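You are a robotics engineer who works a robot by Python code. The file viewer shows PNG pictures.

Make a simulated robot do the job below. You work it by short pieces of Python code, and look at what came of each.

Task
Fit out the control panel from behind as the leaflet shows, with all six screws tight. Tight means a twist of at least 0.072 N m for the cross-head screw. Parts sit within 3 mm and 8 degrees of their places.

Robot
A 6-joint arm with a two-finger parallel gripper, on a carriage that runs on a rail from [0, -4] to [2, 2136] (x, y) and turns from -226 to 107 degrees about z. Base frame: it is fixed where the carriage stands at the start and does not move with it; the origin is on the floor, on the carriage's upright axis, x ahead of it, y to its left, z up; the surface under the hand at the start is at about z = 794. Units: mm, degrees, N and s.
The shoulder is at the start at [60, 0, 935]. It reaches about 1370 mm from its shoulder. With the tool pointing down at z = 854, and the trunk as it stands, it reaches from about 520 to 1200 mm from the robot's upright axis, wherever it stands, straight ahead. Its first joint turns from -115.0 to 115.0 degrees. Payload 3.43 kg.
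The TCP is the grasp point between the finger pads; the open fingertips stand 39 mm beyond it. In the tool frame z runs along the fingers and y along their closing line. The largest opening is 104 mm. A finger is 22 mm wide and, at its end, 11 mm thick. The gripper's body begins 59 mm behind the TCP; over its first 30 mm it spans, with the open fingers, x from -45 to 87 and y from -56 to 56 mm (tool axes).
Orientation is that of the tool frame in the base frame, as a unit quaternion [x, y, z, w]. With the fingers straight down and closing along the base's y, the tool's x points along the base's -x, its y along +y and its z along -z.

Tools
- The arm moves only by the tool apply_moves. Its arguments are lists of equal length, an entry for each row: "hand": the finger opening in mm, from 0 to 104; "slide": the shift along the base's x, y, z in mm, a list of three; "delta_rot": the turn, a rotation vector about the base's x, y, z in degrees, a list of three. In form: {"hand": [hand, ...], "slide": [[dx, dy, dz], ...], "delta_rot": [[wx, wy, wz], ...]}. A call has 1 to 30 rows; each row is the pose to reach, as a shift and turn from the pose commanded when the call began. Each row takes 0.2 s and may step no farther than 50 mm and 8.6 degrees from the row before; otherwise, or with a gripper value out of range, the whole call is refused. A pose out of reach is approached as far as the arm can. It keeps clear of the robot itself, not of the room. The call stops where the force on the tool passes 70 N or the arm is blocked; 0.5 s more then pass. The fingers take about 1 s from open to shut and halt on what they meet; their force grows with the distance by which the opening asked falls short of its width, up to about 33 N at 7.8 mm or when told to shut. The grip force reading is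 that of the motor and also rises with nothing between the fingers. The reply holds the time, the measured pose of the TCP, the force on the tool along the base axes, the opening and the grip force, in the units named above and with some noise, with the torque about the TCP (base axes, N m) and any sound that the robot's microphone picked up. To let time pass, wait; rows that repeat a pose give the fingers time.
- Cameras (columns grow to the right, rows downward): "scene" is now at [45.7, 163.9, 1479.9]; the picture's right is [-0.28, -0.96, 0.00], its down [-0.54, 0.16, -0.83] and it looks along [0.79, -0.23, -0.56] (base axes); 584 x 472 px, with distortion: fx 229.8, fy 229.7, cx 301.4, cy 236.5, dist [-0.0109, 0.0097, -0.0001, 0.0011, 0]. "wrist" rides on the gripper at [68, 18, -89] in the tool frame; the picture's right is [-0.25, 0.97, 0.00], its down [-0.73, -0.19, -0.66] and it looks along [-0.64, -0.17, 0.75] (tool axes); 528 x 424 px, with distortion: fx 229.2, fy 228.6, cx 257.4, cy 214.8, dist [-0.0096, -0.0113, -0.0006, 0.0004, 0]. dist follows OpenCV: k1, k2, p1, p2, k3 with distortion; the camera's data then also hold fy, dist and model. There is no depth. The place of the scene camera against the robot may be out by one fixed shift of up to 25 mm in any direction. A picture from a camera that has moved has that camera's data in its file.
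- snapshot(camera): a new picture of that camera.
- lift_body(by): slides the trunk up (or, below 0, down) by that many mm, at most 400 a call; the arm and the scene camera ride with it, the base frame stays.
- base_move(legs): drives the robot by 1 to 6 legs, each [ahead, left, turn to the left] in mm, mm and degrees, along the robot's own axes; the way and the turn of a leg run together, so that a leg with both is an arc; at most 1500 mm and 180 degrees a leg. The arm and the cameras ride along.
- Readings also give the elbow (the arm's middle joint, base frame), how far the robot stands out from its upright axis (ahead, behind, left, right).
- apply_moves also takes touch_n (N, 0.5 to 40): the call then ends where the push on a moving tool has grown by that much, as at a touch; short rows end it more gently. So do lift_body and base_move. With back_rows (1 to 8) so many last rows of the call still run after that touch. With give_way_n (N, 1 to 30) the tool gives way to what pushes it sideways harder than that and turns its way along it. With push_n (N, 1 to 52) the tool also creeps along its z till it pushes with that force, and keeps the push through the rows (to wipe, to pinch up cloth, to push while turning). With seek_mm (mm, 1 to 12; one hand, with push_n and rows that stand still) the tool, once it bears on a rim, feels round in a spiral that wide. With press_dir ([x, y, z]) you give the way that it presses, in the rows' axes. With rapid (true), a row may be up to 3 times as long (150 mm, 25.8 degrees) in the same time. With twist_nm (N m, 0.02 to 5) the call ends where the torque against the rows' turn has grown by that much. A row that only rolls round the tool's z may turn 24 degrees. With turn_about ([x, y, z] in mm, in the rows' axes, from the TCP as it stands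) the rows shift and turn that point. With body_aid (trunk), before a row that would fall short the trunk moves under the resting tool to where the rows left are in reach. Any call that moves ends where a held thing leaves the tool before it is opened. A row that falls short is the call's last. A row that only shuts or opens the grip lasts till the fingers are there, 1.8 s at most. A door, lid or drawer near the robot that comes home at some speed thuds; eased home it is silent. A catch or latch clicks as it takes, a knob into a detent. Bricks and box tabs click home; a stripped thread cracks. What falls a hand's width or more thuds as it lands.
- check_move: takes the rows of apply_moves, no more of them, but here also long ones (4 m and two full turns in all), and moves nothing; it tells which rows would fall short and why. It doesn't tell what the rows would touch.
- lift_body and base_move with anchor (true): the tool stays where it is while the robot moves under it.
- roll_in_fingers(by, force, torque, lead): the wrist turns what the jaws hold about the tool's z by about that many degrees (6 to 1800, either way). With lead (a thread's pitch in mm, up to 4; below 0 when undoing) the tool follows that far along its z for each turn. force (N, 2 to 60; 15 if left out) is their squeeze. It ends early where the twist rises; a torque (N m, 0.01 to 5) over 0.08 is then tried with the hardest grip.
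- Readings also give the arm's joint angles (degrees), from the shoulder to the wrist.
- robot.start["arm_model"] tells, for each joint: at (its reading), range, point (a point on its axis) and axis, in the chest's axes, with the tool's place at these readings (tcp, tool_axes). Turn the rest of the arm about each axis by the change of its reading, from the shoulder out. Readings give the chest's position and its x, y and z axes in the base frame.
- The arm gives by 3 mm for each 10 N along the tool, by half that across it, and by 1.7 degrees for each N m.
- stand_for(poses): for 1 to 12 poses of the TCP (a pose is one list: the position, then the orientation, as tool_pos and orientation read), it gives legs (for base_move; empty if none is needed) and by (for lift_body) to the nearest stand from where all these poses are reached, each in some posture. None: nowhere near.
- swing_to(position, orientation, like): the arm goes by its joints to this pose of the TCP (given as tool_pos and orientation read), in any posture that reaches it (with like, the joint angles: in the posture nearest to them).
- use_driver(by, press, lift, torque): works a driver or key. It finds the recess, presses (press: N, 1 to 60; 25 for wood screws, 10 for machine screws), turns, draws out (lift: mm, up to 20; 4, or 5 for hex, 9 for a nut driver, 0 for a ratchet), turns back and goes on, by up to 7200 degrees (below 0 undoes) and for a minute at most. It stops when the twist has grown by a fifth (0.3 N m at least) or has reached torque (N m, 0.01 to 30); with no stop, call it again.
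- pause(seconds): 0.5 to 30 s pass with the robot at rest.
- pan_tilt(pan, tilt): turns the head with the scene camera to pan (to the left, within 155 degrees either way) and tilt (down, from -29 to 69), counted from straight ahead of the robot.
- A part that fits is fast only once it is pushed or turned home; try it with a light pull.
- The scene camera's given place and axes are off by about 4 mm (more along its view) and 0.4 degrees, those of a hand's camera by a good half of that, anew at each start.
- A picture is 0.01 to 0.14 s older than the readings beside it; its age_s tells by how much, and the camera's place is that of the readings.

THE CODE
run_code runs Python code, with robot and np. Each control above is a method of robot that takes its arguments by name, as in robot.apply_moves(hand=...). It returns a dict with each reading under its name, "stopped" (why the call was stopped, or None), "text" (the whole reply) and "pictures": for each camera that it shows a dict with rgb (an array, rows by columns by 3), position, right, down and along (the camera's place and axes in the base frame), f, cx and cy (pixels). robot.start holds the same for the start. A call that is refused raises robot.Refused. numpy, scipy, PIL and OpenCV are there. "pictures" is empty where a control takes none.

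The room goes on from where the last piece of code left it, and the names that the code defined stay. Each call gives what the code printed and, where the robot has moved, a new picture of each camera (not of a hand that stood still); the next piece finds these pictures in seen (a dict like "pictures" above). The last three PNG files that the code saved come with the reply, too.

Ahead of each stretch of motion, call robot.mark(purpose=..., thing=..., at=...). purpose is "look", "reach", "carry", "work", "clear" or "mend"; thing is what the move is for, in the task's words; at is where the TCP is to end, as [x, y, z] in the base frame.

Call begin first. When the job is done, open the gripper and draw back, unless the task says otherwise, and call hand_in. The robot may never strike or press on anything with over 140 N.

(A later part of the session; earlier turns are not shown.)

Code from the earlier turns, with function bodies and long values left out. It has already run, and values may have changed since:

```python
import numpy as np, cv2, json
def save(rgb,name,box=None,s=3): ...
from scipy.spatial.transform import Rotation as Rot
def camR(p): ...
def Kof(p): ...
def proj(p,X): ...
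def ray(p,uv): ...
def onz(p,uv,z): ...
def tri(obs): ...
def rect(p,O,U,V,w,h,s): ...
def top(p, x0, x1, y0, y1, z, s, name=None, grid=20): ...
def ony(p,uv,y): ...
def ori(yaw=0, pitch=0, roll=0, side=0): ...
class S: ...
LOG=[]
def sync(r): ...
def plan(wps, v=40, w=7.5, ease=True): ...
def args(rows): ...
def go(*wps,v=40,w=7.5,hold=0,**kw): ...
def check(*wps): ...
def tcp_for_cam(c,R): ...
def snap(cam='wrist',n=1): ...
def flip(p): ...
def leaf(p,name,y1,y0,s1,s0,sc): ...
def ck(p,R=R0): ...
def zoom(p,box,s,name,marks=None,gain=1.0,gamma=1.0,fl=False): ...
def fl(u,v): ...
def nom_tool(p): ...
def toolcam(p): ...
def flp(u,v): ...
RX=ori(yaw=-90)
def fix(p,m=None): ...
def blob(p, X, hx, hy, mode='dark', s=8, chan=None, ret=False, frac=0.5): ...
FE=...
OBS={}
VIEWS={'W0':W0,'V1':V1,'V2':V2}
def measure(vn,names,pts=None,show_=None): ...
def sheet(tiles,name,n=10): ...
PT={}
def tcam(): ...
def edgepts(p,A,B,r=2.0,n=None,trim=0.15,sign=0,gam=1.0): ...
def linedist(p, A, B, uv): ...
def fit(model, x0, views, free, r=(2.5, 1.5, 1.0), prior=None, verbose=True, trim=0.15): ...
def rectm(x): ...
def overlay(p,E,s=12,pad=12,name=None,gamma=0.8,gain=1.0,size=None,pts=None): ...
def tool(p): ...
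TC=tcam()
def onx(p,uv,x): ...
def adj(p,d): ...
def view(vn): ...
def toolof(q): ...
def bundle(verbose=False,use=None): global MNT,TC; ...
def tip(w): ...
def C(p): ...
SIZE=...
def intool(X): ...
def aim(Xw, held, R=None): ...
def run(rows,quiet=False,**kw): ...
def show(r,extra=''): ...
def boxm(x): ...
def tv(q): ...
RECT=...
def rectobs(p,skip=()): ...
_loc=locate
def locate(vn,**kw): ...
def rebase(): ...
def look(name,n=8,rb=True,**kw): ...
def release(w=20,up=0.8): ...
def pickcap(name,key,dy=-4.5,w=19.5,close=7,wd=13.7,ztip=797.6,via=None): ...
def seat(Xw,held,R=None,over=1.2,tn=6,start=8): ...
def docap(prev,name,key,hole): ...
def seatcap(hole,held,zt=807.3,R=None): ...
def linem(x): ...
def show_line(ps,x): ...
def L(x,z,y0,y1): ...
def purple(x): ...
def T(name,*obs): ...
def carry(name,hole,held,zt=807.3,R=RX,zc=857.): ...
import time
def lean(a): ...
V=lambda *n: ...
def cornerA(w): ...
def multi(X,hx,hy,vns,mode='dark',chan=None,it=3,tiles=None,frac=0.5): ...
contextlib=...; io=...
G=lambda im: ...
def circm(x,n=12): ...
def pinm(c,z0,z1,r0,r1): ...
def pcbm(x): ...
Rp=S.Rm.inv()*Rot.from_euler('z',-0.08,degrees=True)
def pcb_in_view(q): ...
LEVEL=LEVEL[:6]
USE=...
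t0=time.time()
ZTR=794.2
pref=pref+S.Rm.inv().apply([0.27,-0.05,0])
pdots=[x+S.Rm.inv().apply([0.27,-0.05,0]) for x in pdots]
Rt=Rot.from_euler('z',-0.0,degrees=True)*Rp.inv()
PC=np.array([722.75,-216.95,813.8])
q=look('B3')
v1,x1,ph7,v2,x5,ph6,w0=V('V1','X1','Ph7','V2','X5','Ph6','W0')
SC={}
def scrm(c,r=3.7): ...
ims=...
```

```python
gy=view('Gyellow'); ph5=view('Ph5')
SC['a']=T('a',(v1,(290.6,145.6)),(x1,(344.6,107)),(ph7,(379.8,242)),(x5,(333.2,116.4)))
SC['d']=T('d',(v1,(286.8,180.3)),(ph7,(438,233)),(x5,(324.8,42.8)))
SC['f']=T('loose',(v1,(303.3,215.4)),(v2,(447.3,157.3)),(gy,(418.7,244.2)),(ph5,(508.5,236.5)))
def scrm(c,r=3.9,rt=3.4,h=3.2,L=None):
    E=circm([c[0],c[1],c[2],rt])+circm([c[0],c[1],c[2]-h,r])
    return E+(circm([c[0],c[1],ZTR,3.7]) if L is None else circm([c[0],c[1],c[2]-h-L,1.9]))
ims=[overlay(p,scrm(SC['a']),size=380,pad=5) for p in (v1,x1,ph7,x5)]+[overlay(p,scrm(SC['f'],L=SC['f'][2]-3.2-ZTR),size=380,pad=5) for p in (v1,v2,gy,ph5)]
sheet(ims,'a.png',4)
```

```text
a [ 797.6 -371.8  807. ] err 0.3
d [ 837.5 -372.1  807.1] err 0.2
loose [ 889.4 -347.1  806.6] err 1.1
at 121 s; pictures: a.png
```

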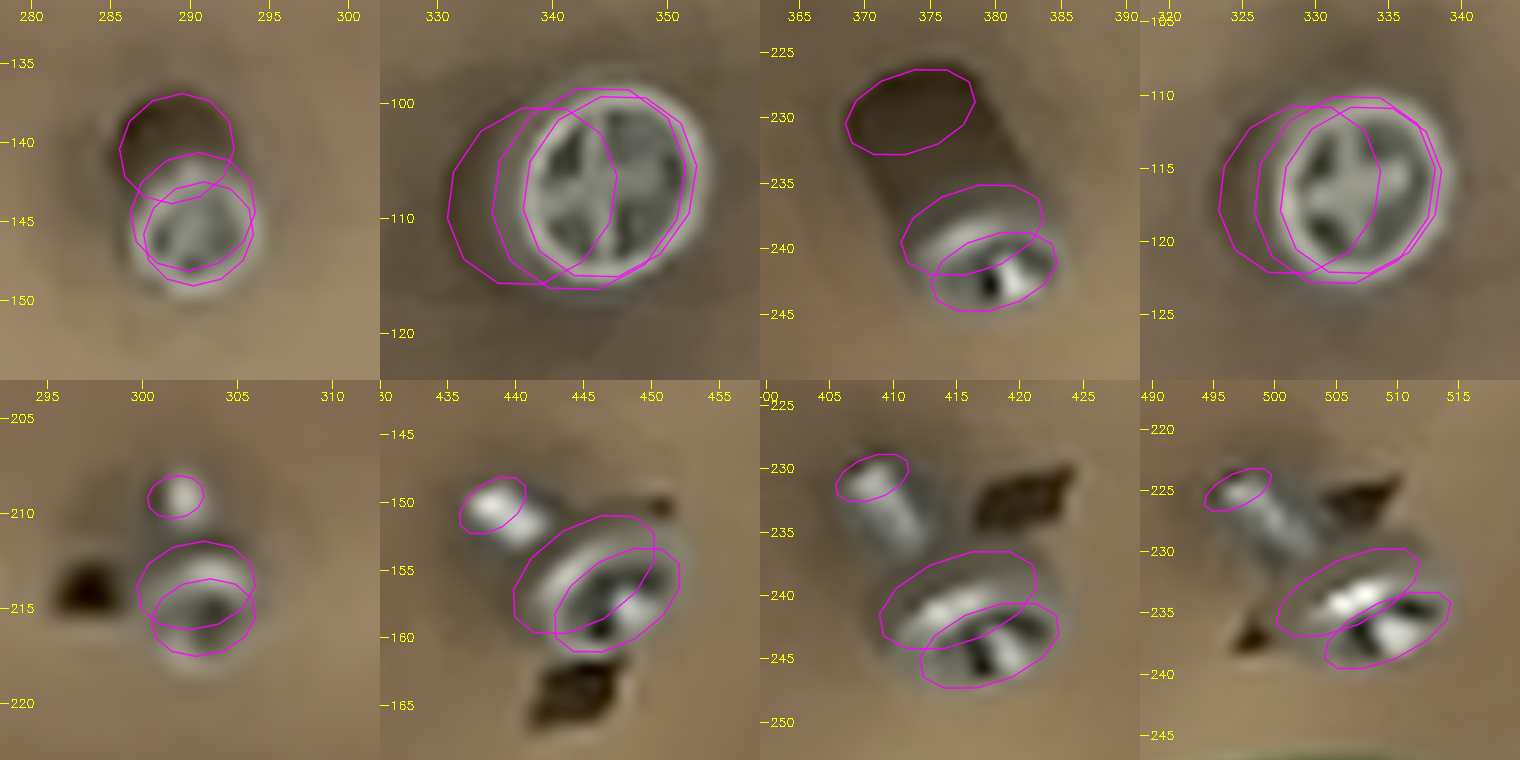

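```python
robot.mark(purpose='clear',thing='circuit board',at=[float(S.p[0]),float(S.p[1]),865])
release(21,up=1.2)
e=np.array([SC['f'][0],SC['f'][1],803.8+tip(8.2)])
robot.mark(purpose='reach',thing='screw',at=[float(x) for x in e])
p=S.p.copy()
r=go((p+[0,0,12],None,None,12),(p+[10,-8,28],None,None),(e+[-12,10,36],RX,16),(e+[0,0,12],RX,16,20),v=45)
q=look('K0')
zoom(q,(225,125,295,195),12,'a.png',gamma=0.8,marks=proj(q,[SC['f'],SC['f']*[1,1,0]+[0,0,ZTR]]))
```

```text
t 123.4 pos [888.3, -348.0, 837.1] cmd [ 889.4 -347.1  837.7] F [-0.7, -0.3, 0.3] M [0.03, 0.03, -0.01] w 15.7 gf 0.1
[] K0 feat ['bRR', 'bRN', 'sF', 'sN', 't2', 'e7', 'e8'] rms 0.09 tool [ 889.15 -347.31  838.02] off [-0.21 -0.21  0.37] rot off [ 0.17 -0.01 -0.07]
at 123 s; pictures: scene, wrist, a.png
```

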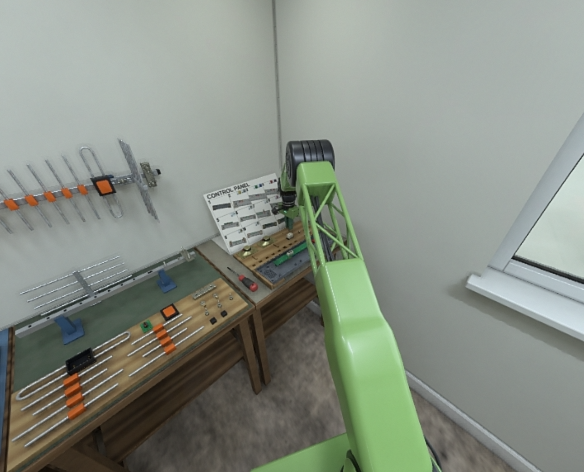

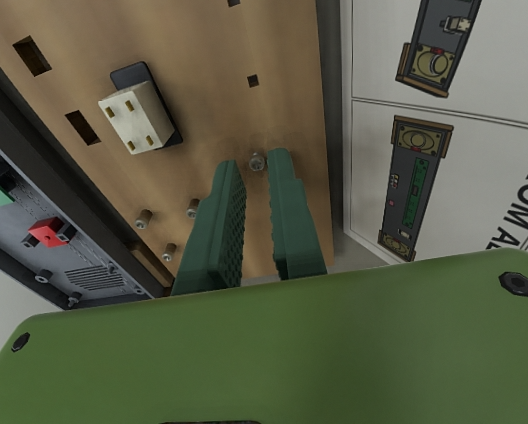

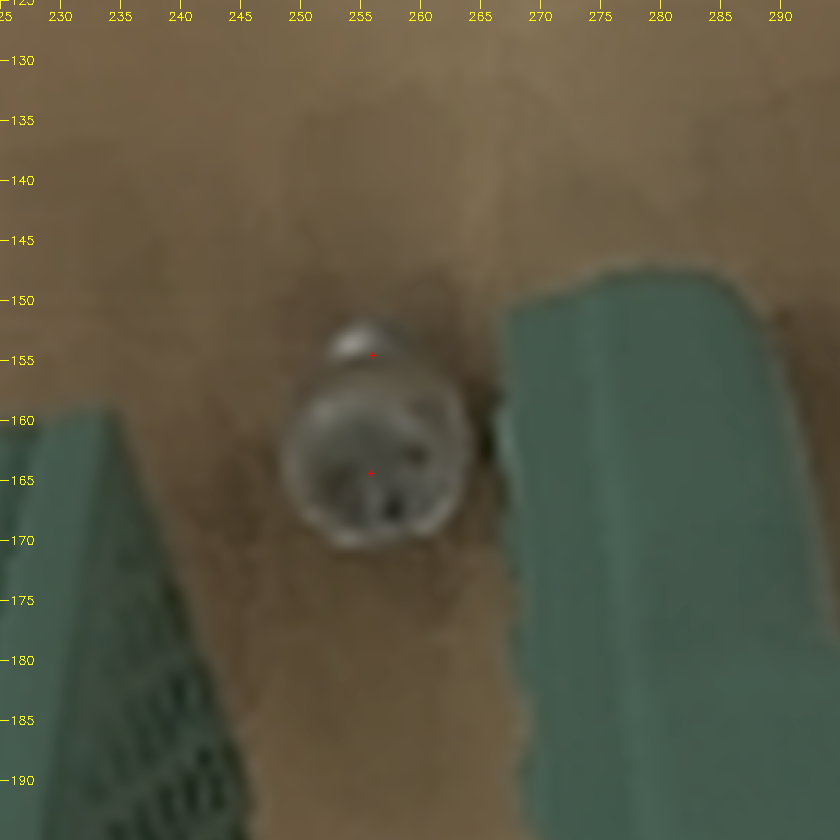

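```python
print(proj(q,[SC['f'],SC['f']*[1,1,0]+[0,0,ZTR]]))
def cyl_sil(p,c,r,z0,z1,n=16):
    # outline of an upright cylinder as seen from p: arcs of the far top rim and the near bottom rim
    a0=np.arctan2(p['position'][1]-c[1],p['position'][0]-c[0]); E=[]
    for z,base in ((z0,a0),(z1,a0+np.pi)):
        A=base+np.linspace(-1.5,1.5,n//2+1); P=[np.array([c[0]+r*np.cos(a)/np.cos(1.5/n),c[1]+r*np.sin(a)/np.cos(1.5/n),z]) for a in A]
        E+=[(P[i],P[i+1]) for i in range(len(P)-1)]
    return E
def fithead(p,c,r=4.1,free=(0,1),idx=None,verbose=True):
    return fit(lambda x:cyl_sil(p,x[:2],x[3],x[2]-3.4,x[2]-0.9),[*c,r],[(p,idx)],free,r=(2,1.2,1),trim=0.05,verbose=verbose)
h=fithead(q,[889.6,-347,806.8],free=(0,1,3))
overlay(q,cyl_sil(q,h[:2],h[3],h[2]-3.4,h[2]-0.9)+circm([h[0],h[1],ZTR,1.7]),size=600,pad=6,name='a.png')
print(onz(q,[(255.3,154.3)],ZTR))
```

```text
[[255.96621166 164.4819438 ]
 [256.09123336 154.65225863]]
fit [889.57, -346.99, 806.8, 4.55] rms 0.23 n 40
[[ 888.95165454 -346.75152373  794.2       ]]
at 123 s; pictures: a.png
```

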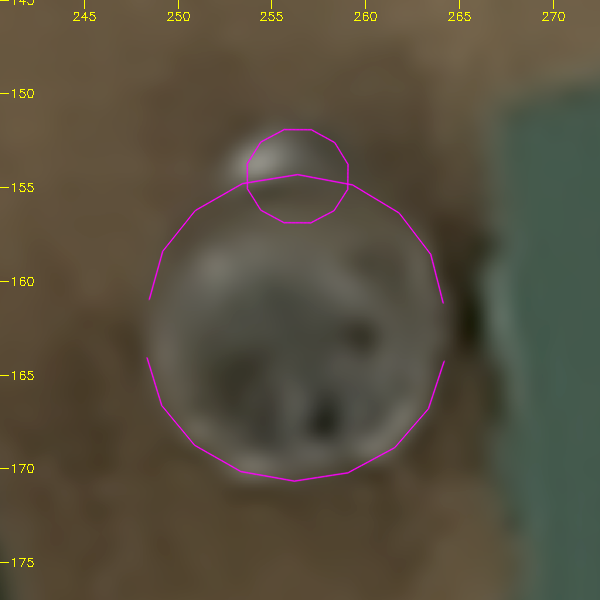

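```python
print(onx(TC,[(234.3,159),(267,150.6)],10.5).round(2))
e=np.array([889.5,-347.0,803.1+tip(8.6)])
r=go((e,RX,None,5))
q=look('K1'); h=fithead(q,[889.5,-347,806.8],r=4.5); print('head in tool',intool(h[:3]).round(2))
```

```text
[[10.5  -8.7  22.96]
 [10.5   8.82 23.55]]
 t 124.3 pos [889.9, -346.3, 823.3] cmd [ 889.5 -347.   825. ] F [0.6, 0.0, -0.1] M [0.0, 0.01, 0.01] w 15.7 gf 0.0
[] K1 feat ['bRN', 'sF', 'sN', 't2', 'e8'] rms 0.1 tool [ 890.48 -346.09  824.43] off [ 0.98  0.91 -0.6 ] rot off [ 0.07 -0.04 -0.06]
fit [889.64, -346.85, 806.8, 4.5] rms 0.21 n 46
head in tool [-0.78 -0.86 17.62]
at 124 s; pictures: scene, wrist
```

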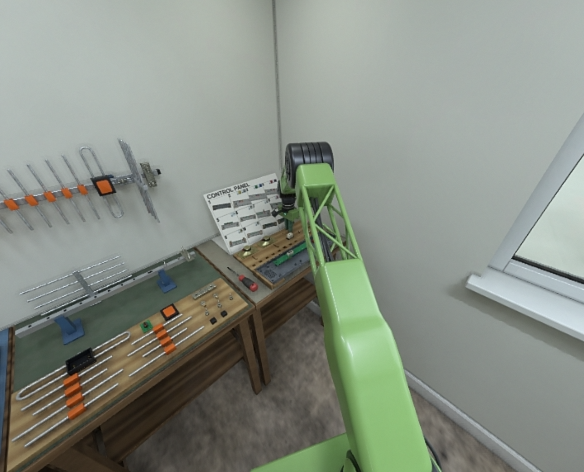

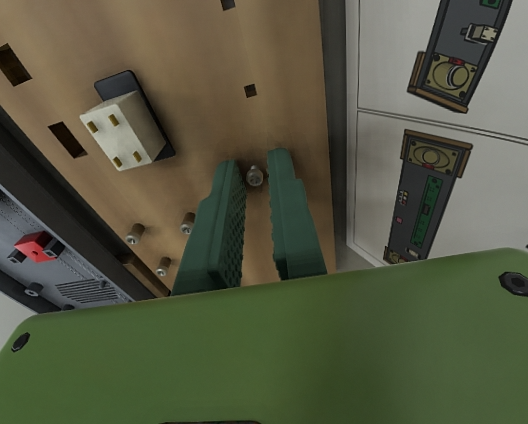

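```python
r=go((S.p+[-0.86,-0.78,0.3],None,None),hold=1)
q=look('K2'); h=fithead(q,[889.5,-347,806.8],r=4.5); hh=intool(h[:3]); print('head in tool',hh.round(2))
if abs(hh[1])<0.6:
    r=go((None,None,11)); r=go((None,None,0))
    q=look('K3')
    zoom(q,(230,145,280,195),14,'a.png',gamma=0.6)
```

```text
t 124.7 pos [889.0, -347.9, 824.8] cmd [ 889.6 -346.9  824.7] F [0.2, -0.1, -1.2] M [-0.02, -0.03, -0.04] w 15.7 gf 0.1
[] K2 feat ['bRN', 'sF', 'sN', 't2', 'e8'] rms 0.09 tool [ 888.82 -347.61  825.2 ] off [-0.8  -0.74  0.48] rot off [ 0.01 -0.06 -0.03]
fit [889.53, -346.94, 806.8, 4.5] rms 0.2 n 46
head in tool [ 0.65  0.67 18.4 ]
at 125 s; pictures: scene, wrist
```

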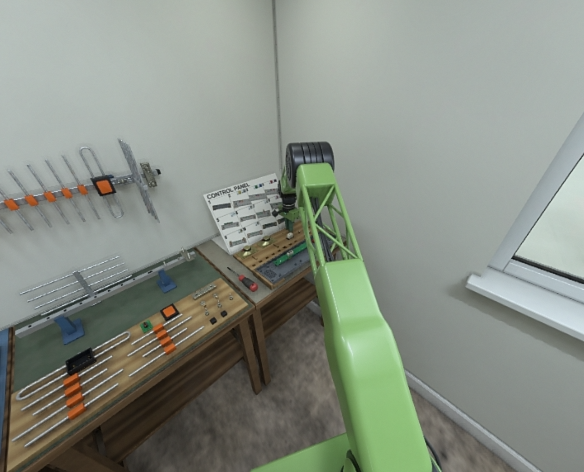

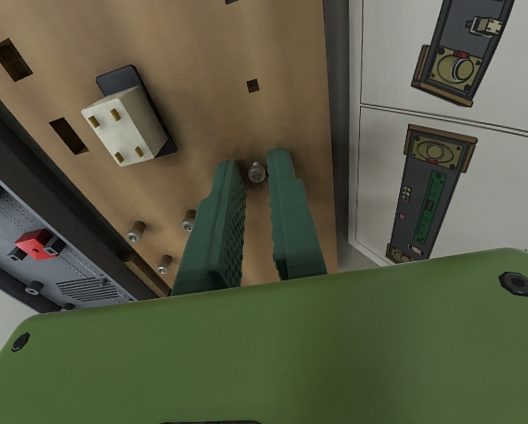

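```python
pc=S.p.copy()
q=look('K2b',rb=False); print(VIEWS['K2b']['position'],VIEWS['K2']['position'],VIEWS['K2']['age_s'])
for r_ in LOG[-3:]: print(r_['t'],r_['joint angles'],r_['chest position'],r_['tool_pos'])
```

```text
[] K2b feat ['bRN', 'sF', 'sN', 't2', 'e8'] rms 0.09 tool [ 888.82 -347.61  825.2 ] off [-0. -0.  0.] rot off [-0. -0. -0.]
[ 905.9 -280.7  914.1] [ 905.9 -280.7  914.1] 0.027
123.4 [4.3, 56.6, 0.0, 68.2, 0.0, 55.2, 56.4] [0.0, 240.2, 934.9] [888.3, -348.0, 837.1]
124.3 [4.2, 57.2, 0.0, 68.5, 0.0, 54.2, 56.5] [0.1, 240.2, 934.9] [889.9, -346.3, 823.3]
124.7 [4.3, 57.2, 0.0, 68.6, 0.0, 54.2, 56.4] [0.0, 240.2, 934.9] [889.0, -347.9, 824.8]
at 125 s; pictures: none, as the robot has not moved
```

```python
r=go((None,None,0))
q=look('K3')
zoom(q,(230,145,280,195),14,'a.png',gamma=0.6)
```

```text
t 125.5 pos [889.1, -347.8, 824.7] cmd [ 888.8 -347.6  825.2] F [-0.2, 0.4, 0.4] M [0.0, 0.03, -0.01] w 9.2 gf 32.8
    mean force: [0.42, -0.06, -0.22]
[] K3 feat ['bRN', 'sF', 'sN', 't2', 'e8'] rms 0.09 tool [ 888.95 -347.52  825.14] off [ 0.13  0.09 -0.07] rot off [ 0.01 -0.    0.02]
at 126 s; pictures: scene, wrist, a.png
```

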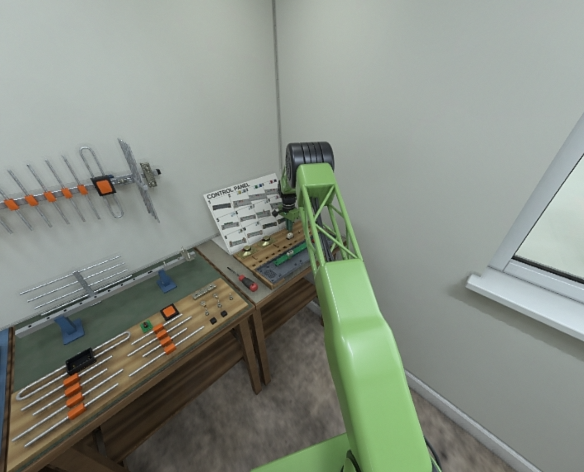

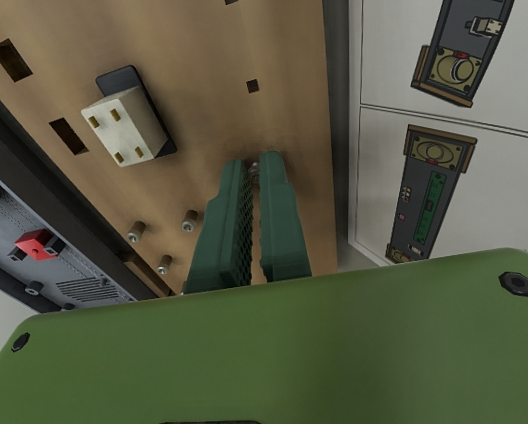

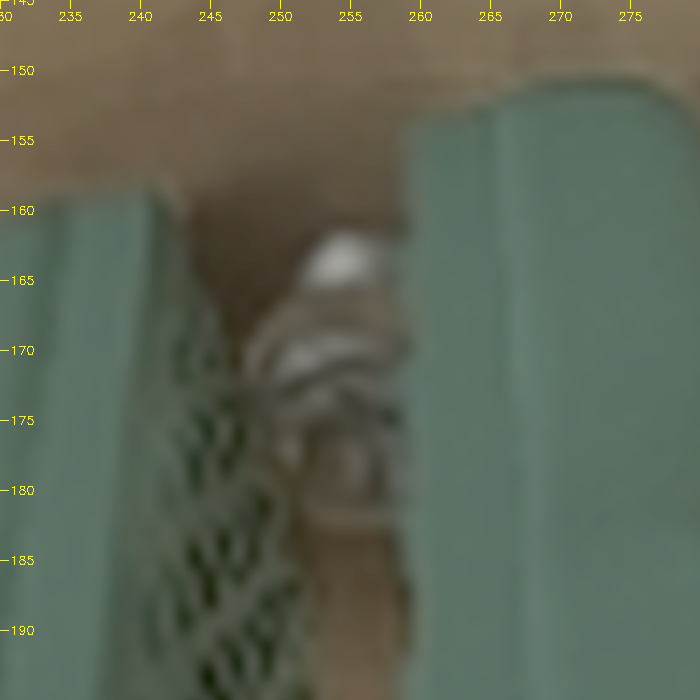

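```python
stip=np.array([0.6,0.0,30.95]); shead=np.array([0.6,0,18.35])
H=PT['bPR'].copy()
e=aim([H[0],H[1],817],stip,RX)
robot.mark(purpose='carry',thing='screw',at=[float(x) for x in e-[0,0,7]])
p=S.p.copy()
r=go((p+[0,0,14],None,None,14),(p+[-15,2,38],None,None),(e+[15,-2,16],RX,None),(e,RX,None,10),v=45)
q=look('K4'); print('tip',(S.t+S.Rm.apply(stip)).round(2),H.round(2))
def scr_in_tool(shead,stip):
    R=Rot.align_vectors([shead-stip],[[0,0,1]])[0]; Lq=np.linalg.norm(shead-stip); E=[]
    for z,r_ in ((0,1.6),(Lq-3.4,4.5),(Lq-0.9,4.5)):
        E+=[(stip+R.apply(a),stip+R.apply(b)) for a,b in circm([0,0,z,r_],16)]
    return E
sheet([overlay(tv(q),scr_in_tool(shead,stip),size=700,pad=16,gamma=0.6),zoom(q,(228,138,278,188),14,None,gamma=0.6)],'a.png',2)
```

```text
t 127.8 pos [722.4, -321.3, 848.1] cmd [ 722.7 -321.5  848. ] F [-0.9, 0.8, -0.1] M [-0.01, 0.01, 0.0] w 9.2 gf 32.6
[] K4 feat ['j3', 'j4', 'e8'] rms 0.04 tool [ 722.31 -321.5   847.67] off [-0.38  0.   -0.28] rot off [-0.   -0.01 -0.05]
tip [ 722.32 -320.9   816.72] [ 722.69 -320.9   812.18]
at 128 s; pictures: scene, wrist, a.png
```

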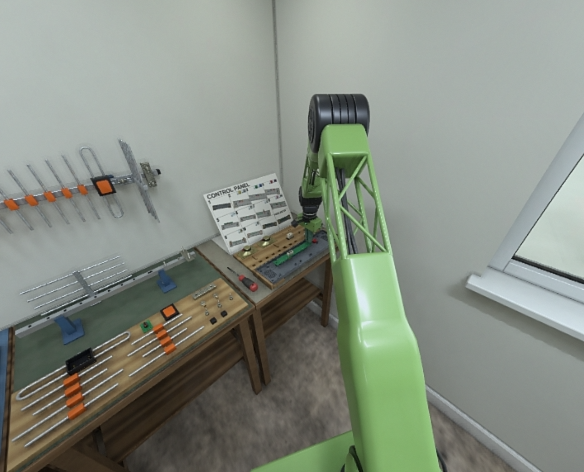

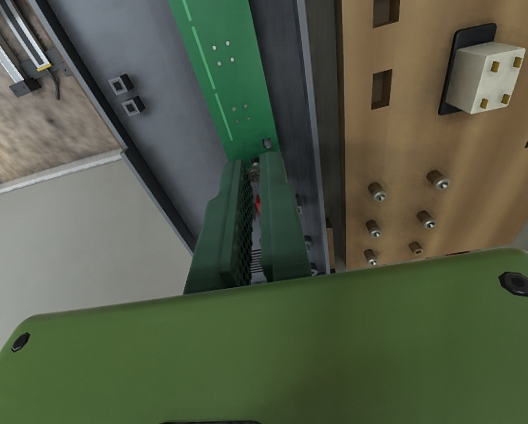

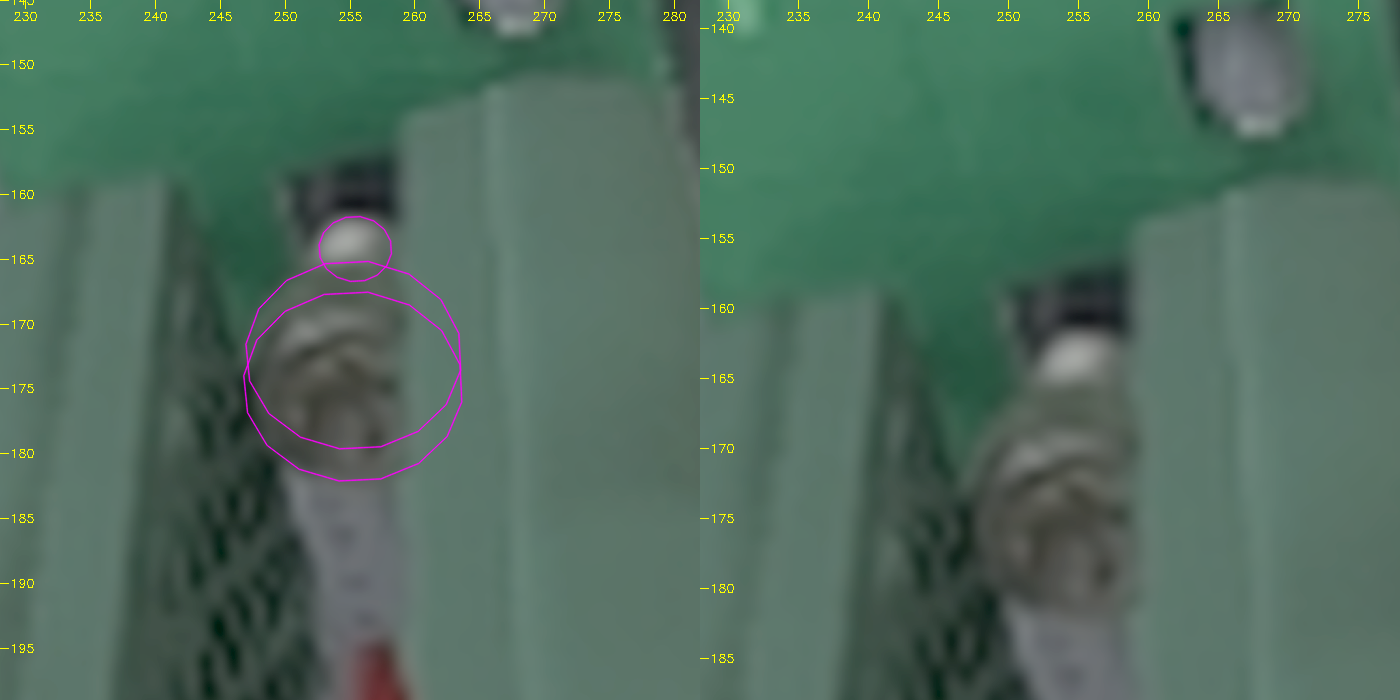

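```python
e=aim([H[0]-0.15,H[1],809.3],stip,RX)
r=go((e+[0,0,4.5],RX,None,2),(e,RX,None,1),touch_n=3)
q=look('K5'); print('tip',(S.t+S.Rm.apply(stip)).round(2),H.round(2))
zoom(q,(228,138,278,188),14,'a.png',gamma=0.6)
```

```text
t 129.6 pos [722.8, -321.0, 840.1] cmd [ 722.5 -321.5  840.2] F [1.4, 0.9, -0.8] M [0.03, 0.02, 0.02] w 9.2 gf 33.0
[] K5 feat ['j3', 'j4', 'e8'] rms 0.03 tool [ 722.61 -321.66  840.39] off [ 0.08 -0.16  0.14] rot off [ 0.01 -0.04 -0.04]
tip [ 722.64 -321.06  809.44] [ 722.69 -320.9   812.18]
at 130 s; pictures: scene, wrist, a.png
```

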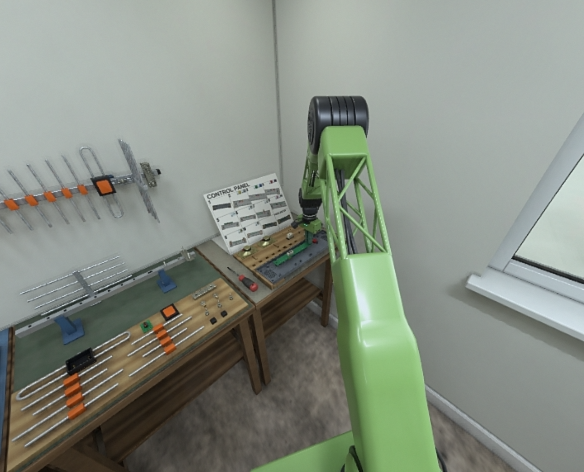

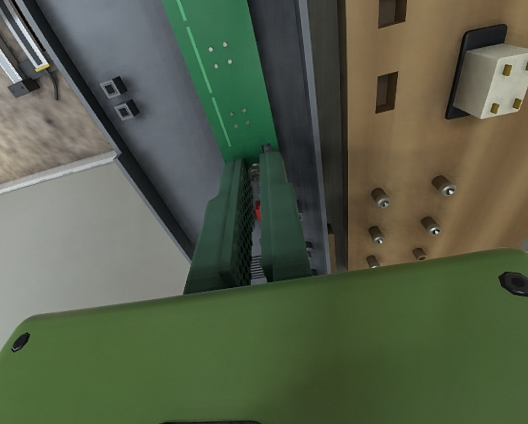

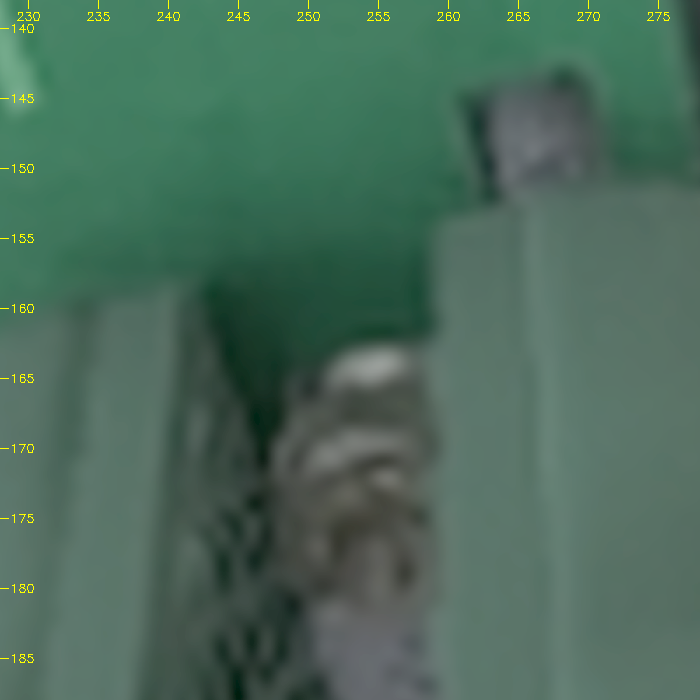

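```python
robot.mark(purpose='clear',thing='screw',at=[722.6,-321.6,856])
r=go((S.p+[0,0,0.7],None,15.5),hold=1)
q=look('K6')
a_=zoom(q,(228,138,283,193),12,None,gamma=0.6)
r=go((S.p+[0,0,14],None,None,10))
q2=look('K7')
b_=zoom(q2,(228,130,283,185),12,None,gamma=0.6)
sheet([a_,b_],'a.png',2)
for qq in (q,q2):
    for z in (822,820,818): 
        h=fithead(qq,[H[0],H[1],z],r=4.5,verbose=False); print(z,h.round(2))
```

```text
t 130.3 pos [722.7, -320.9, 841.1] cmd [ 722.6 -321.7  841.1] F [-2.3, 0.3, 3.0] M [0.03, 0.0, 0.05] w 15.0 gf 0.1
[] K6 feat ['j3', 'j4', 'e8'] rms 0.01 tool [ 722.43 -321.44  841.88] off [-0.19  0.22  0.79] rot off [-0.33  0.42 -0.09]
 t 131.1 pos [722.4, -321.2, 852.9] cmd [ 722.4 -321.4  855.9] F [-0.3, 0.2, 0.0] M [0.01, -0.01, 0.03] w 15.7 gf 0.1
[] K7 feat ['sN', 'j3', 'j4', 'e8'] rms 0.02 tool [ 722.32 -320.98  854.39] off [-0.1   0.46 -1.48] rot off [-0.09 -0.02  0.05]
822 [ 723.04 -320.12  822.      4.5 ]
820 [ 722.74 -321.25  820.      4.5 ]
818 [ 722.46 -322.25  818.      4.5 ]
822 [ 722.99 -320.35  822.      4.5 ]
820 [ 722.72 -321.39  820.      4.5 ]
818 [ 722.45 -322.42  818.      4.5 ]
at 131 s; pictures: scene, wrist, a.png
```

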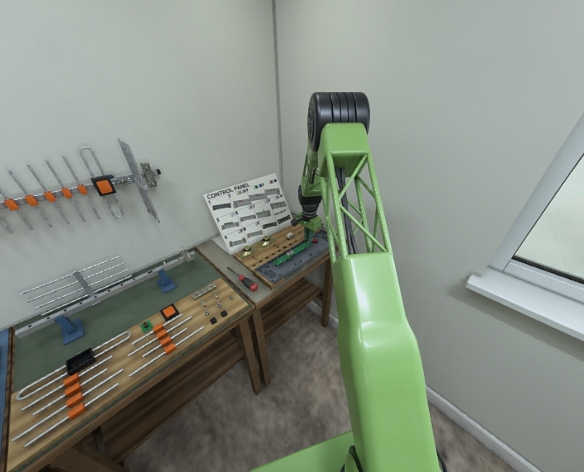

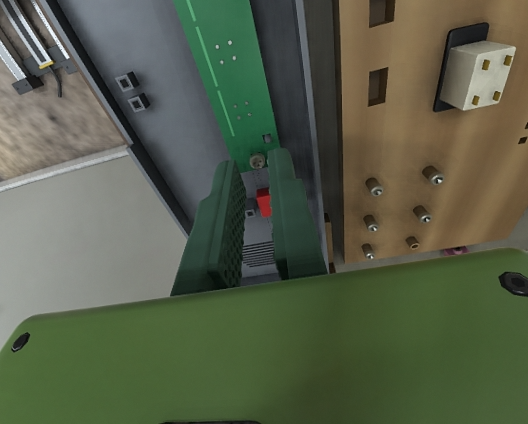

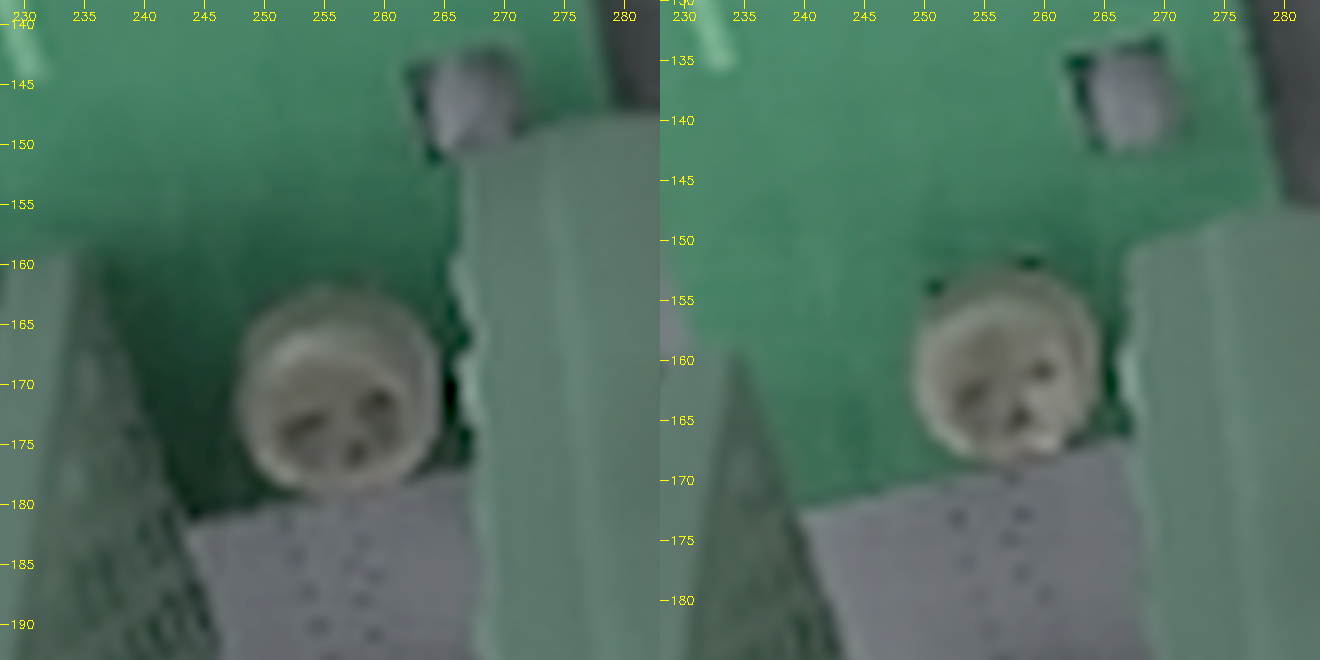

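```python
def pickscrew(key,dx=0.0,R=None,ztip=803.4):
    R=RX if R is None else R
    c=SC[key]; e=np.array([c[0],c[1],ztip+tip(9.2)])-R.apply([dx,0,0])
    robot.mark(purpose='reach',thing='screw',at=[float(x) for x in e])
    p=S.p.copy(); z=max(p[2],856)
    go(([*(p+(e-p)*0.85)[:2],z-3],R,16),(e+[0,0,12],R,16,20),(e,R,16,6),v=45,quiet=True)
    q=look('Ks'+key); h=fithead(q,c,r=4.5); hh=intool(h[:3]); print('head in tool',hh.round(2))
    if abs(hh[1])>1.3: return q,None,None
    r=go((None,None,0))
    hh[1]=0; st=hh+S.Rm.inv().apply([0,0,-12.6])
    return q,hh,st
def carryscrew(H,stip,vn,R=None,zc=862.,above=5):
    R=RX if R is None else R
    e=aim([H[0],H[1],H[2]+above],stip,R)
    robot.mark(purpose='carry',thing='screw',at=[float(x) for x in e-[0,0,8]])
    p=S.p.copy(); d=(e-p)*[1,1,0]
    r=go((p+[0,0,13],None,None,7),([*(p+d*0.04)[:2],zc-4],None,None),([*(e-d*0.05)[:2],zc],R,None),(e,R,None,10),v=45)
    q=look(vn); print('tip',(S.t+S.Rm.apply(stip)).round(2),H.round(2)); return q
SC['a']=np.array([797.6,-371.9,806.9])
q,shead,stip=pickscrew('a',dx=-3)
if stip is not None:
    q=carryscrew(PT['bPL'],stip,'K8',zc=866)
    sheet([overlay(tv(q),scr_in_tool(shead,stip),size=700,pad=16,gamma=0.6)],'a.png',1)
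```

```text
[] Ksa feat ['bRN', 'sF', 'sN', 't3'] rms 0.11 tool [ 797.76 -369.19  826.24] off [ 0.16 -0.29  0.81] rot off [-0.02 -0.08  0.41]
fit [797.74, -371.97, 806.9, 4.5] rms 0.28 n 47
head in tool [-2.78 -0.07 19.34]
 t 133.2 pos [798.0, -368.9, 824.6] cmd [ 797.8 -369.2  826.2] F [0.8, -0.4, 0.0] M [0.05, 0.0, 0.0] w 9.1 gf 32.7
    mean force: [0.01, 0.09, -0.03]
 t 136.1 pos [725.9, -110.6, 847.4] cmd [ 722.9 -110.2  849.1] F [-0.8, 0.3, 0.4] M [0.02, 0.0, -0.03] w 8.7 gf 33.5
[] K8 feat ['bLF', 'bLN', 'e5', 'e2', 'e3', 'e4'] rms 0.14 tool [ 724.29 -110.95  848.53] off [ 1.44 -0.74 -0.61] rot off [ 0.39 -0.12 -0.04]
tip [ 724.34 -113.5   816.57] [ 722.83 -112.98  812.2 ]
at 136 s; pictures: scene, wrist, a.png
```

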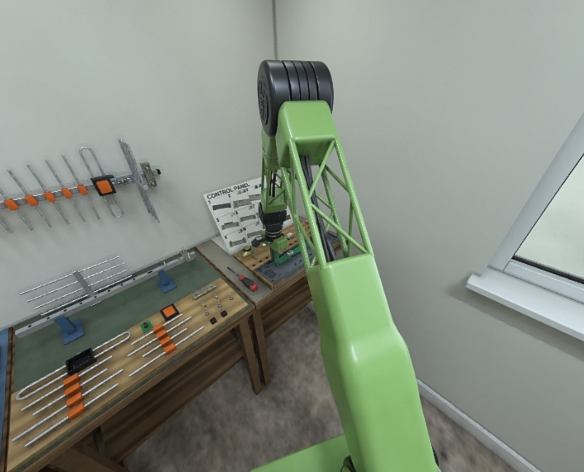

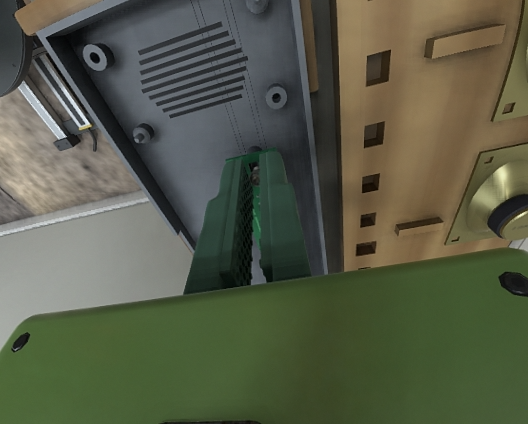

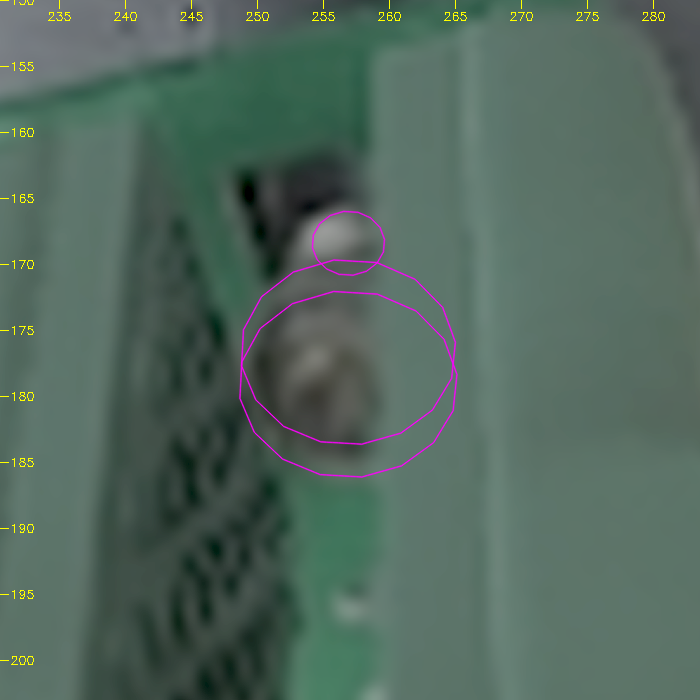

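```python
def setscrew(H,stip,vn,R=None,depth=3.6):
    R=RX if R is None else R
    e=aim([H[0],H[1],H[2]-depth],stip,R)
    r=go((e+[0,0,depth+2.4],R,None,2),(e,R,None,1.2),touch_n=3)
    q=look(vn); t=(S.t+S.Rm.apply(stip)); print('tip',t.round(2),H.round(2)); return q,t
q,t=setscrew(PT['bPL'],stip,'K9')
zoom(q,(228,143,278,193),12,'a.png',gamma=0.6)
```

```text
t 137.9 pos [721.5, -108.8, 843.2] cmd [ 722.9 -110.2  843.2] F [-1.2, -0.5, 0.9] M [0.0, -0.02, -0.02] w 8.7 gf 32.7
    stopped in row 7: the force on the tool changed by as much as was asked; the commanded pose now lies on the row's line, as far along as the tool got
[] K9 feat ['bLF', 'bLN', 'e5', 'e2', 'e3', 'e4'] rms 0.15 tool [ 721.74 -109.5   843.55] off [-1.11  0.7   0.37] rot off [-0.3  -0.2  -0.03]
tip [ 721.83 -112.45  811.62] [ 722.83 -112.98  812.2 ]
at 138 s; pictures: scene, wrist, a.png
```

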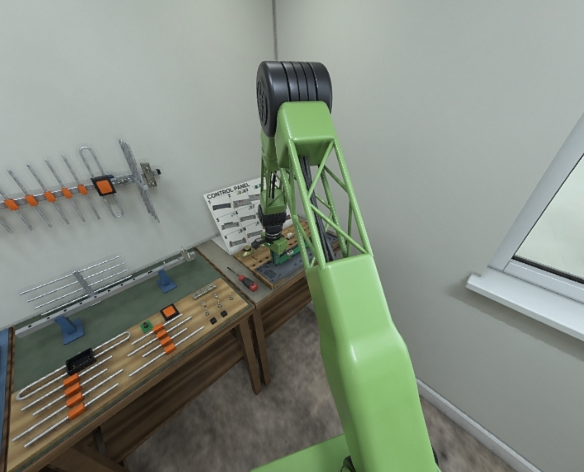

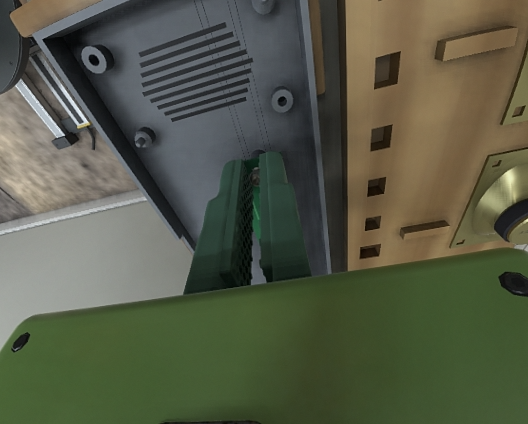

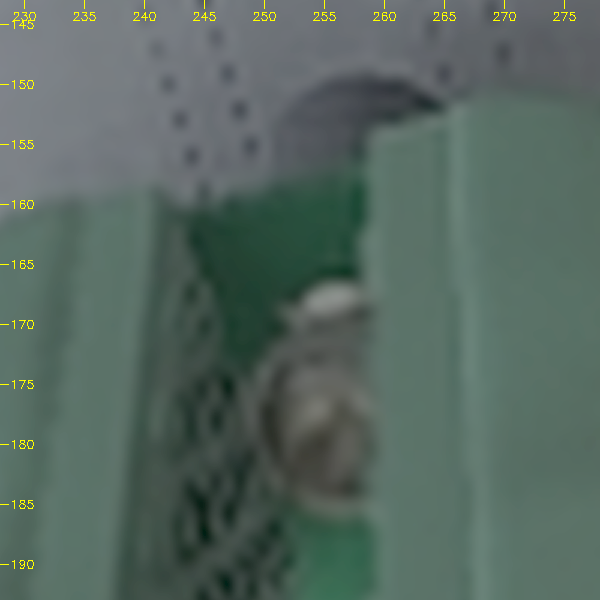

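```python
def rebase(k=0.6):
    S.p=S.p+k*(S.t-S.p); S.R=Rot.from_rotvec(k*(S.Rm*S.R.inv()).as_rotvec())*S.R; S.off=np.zeros(3); S.roff=Rot.identity()
p=S.p.copy()
r=go((p+[0.7,-0.38,0.2],None,None),(p+[0.7,-0.38,-3.2],None,None,1.1),touch_n=4)
q=look('K10'); t=(S.t+S.Rm.apply(stip)); print('tip',t.round(2))
```

```text
t 139.6 pos [722.6, -110.5, 839.6] cmd [ 722.4 -109.9  840.3] F [1.1, 0.1, -0.5] M [0.03, -0.01, 0.04] w 8.7 gf 33.3
    stopped in row 5: the force on the tool changed by as much as was asked; the commanded pose now lies on the row's line, as far along as the tool got
[] K10 feat ['bLF', 'bLN', 'e5', 'e2', 'e3', 'e4'] rms 0.15 tool [ 722.7  -110.22  840.61] off [ 0.26 -0.34  0.26] rot off [ 0.06  0.05 -0.01]
tip [ 722.77 -113.13  808.68]
at 140 s; pictures: scene, wrist
```

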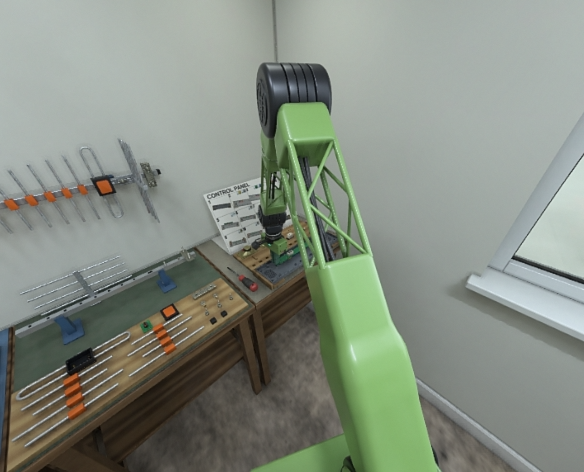

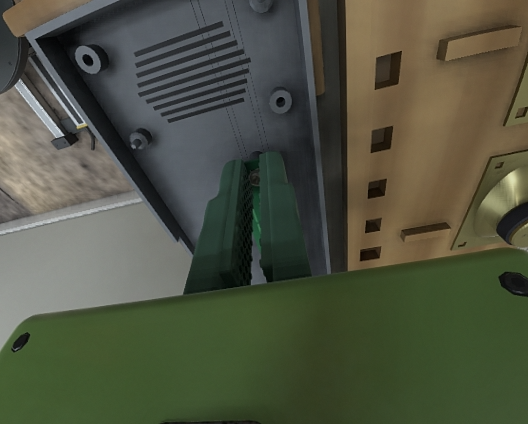

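```python
w0,g2a,g2,x6,x7=V('W0','G2a','G2','X6','X7')
ims=[top(p,610,900,-30,80,795,4,None,grid=20) for p in (w0,x7,x6)]
sheet(ims,'a.png',3)
zoom(g2a,(0,150,210,260),7,'b.png')
zoom(x7,(0,50,130,340),4.5,'c.png')
```

```text
at 140 s; pictures: a.png, b.png, c.png
```

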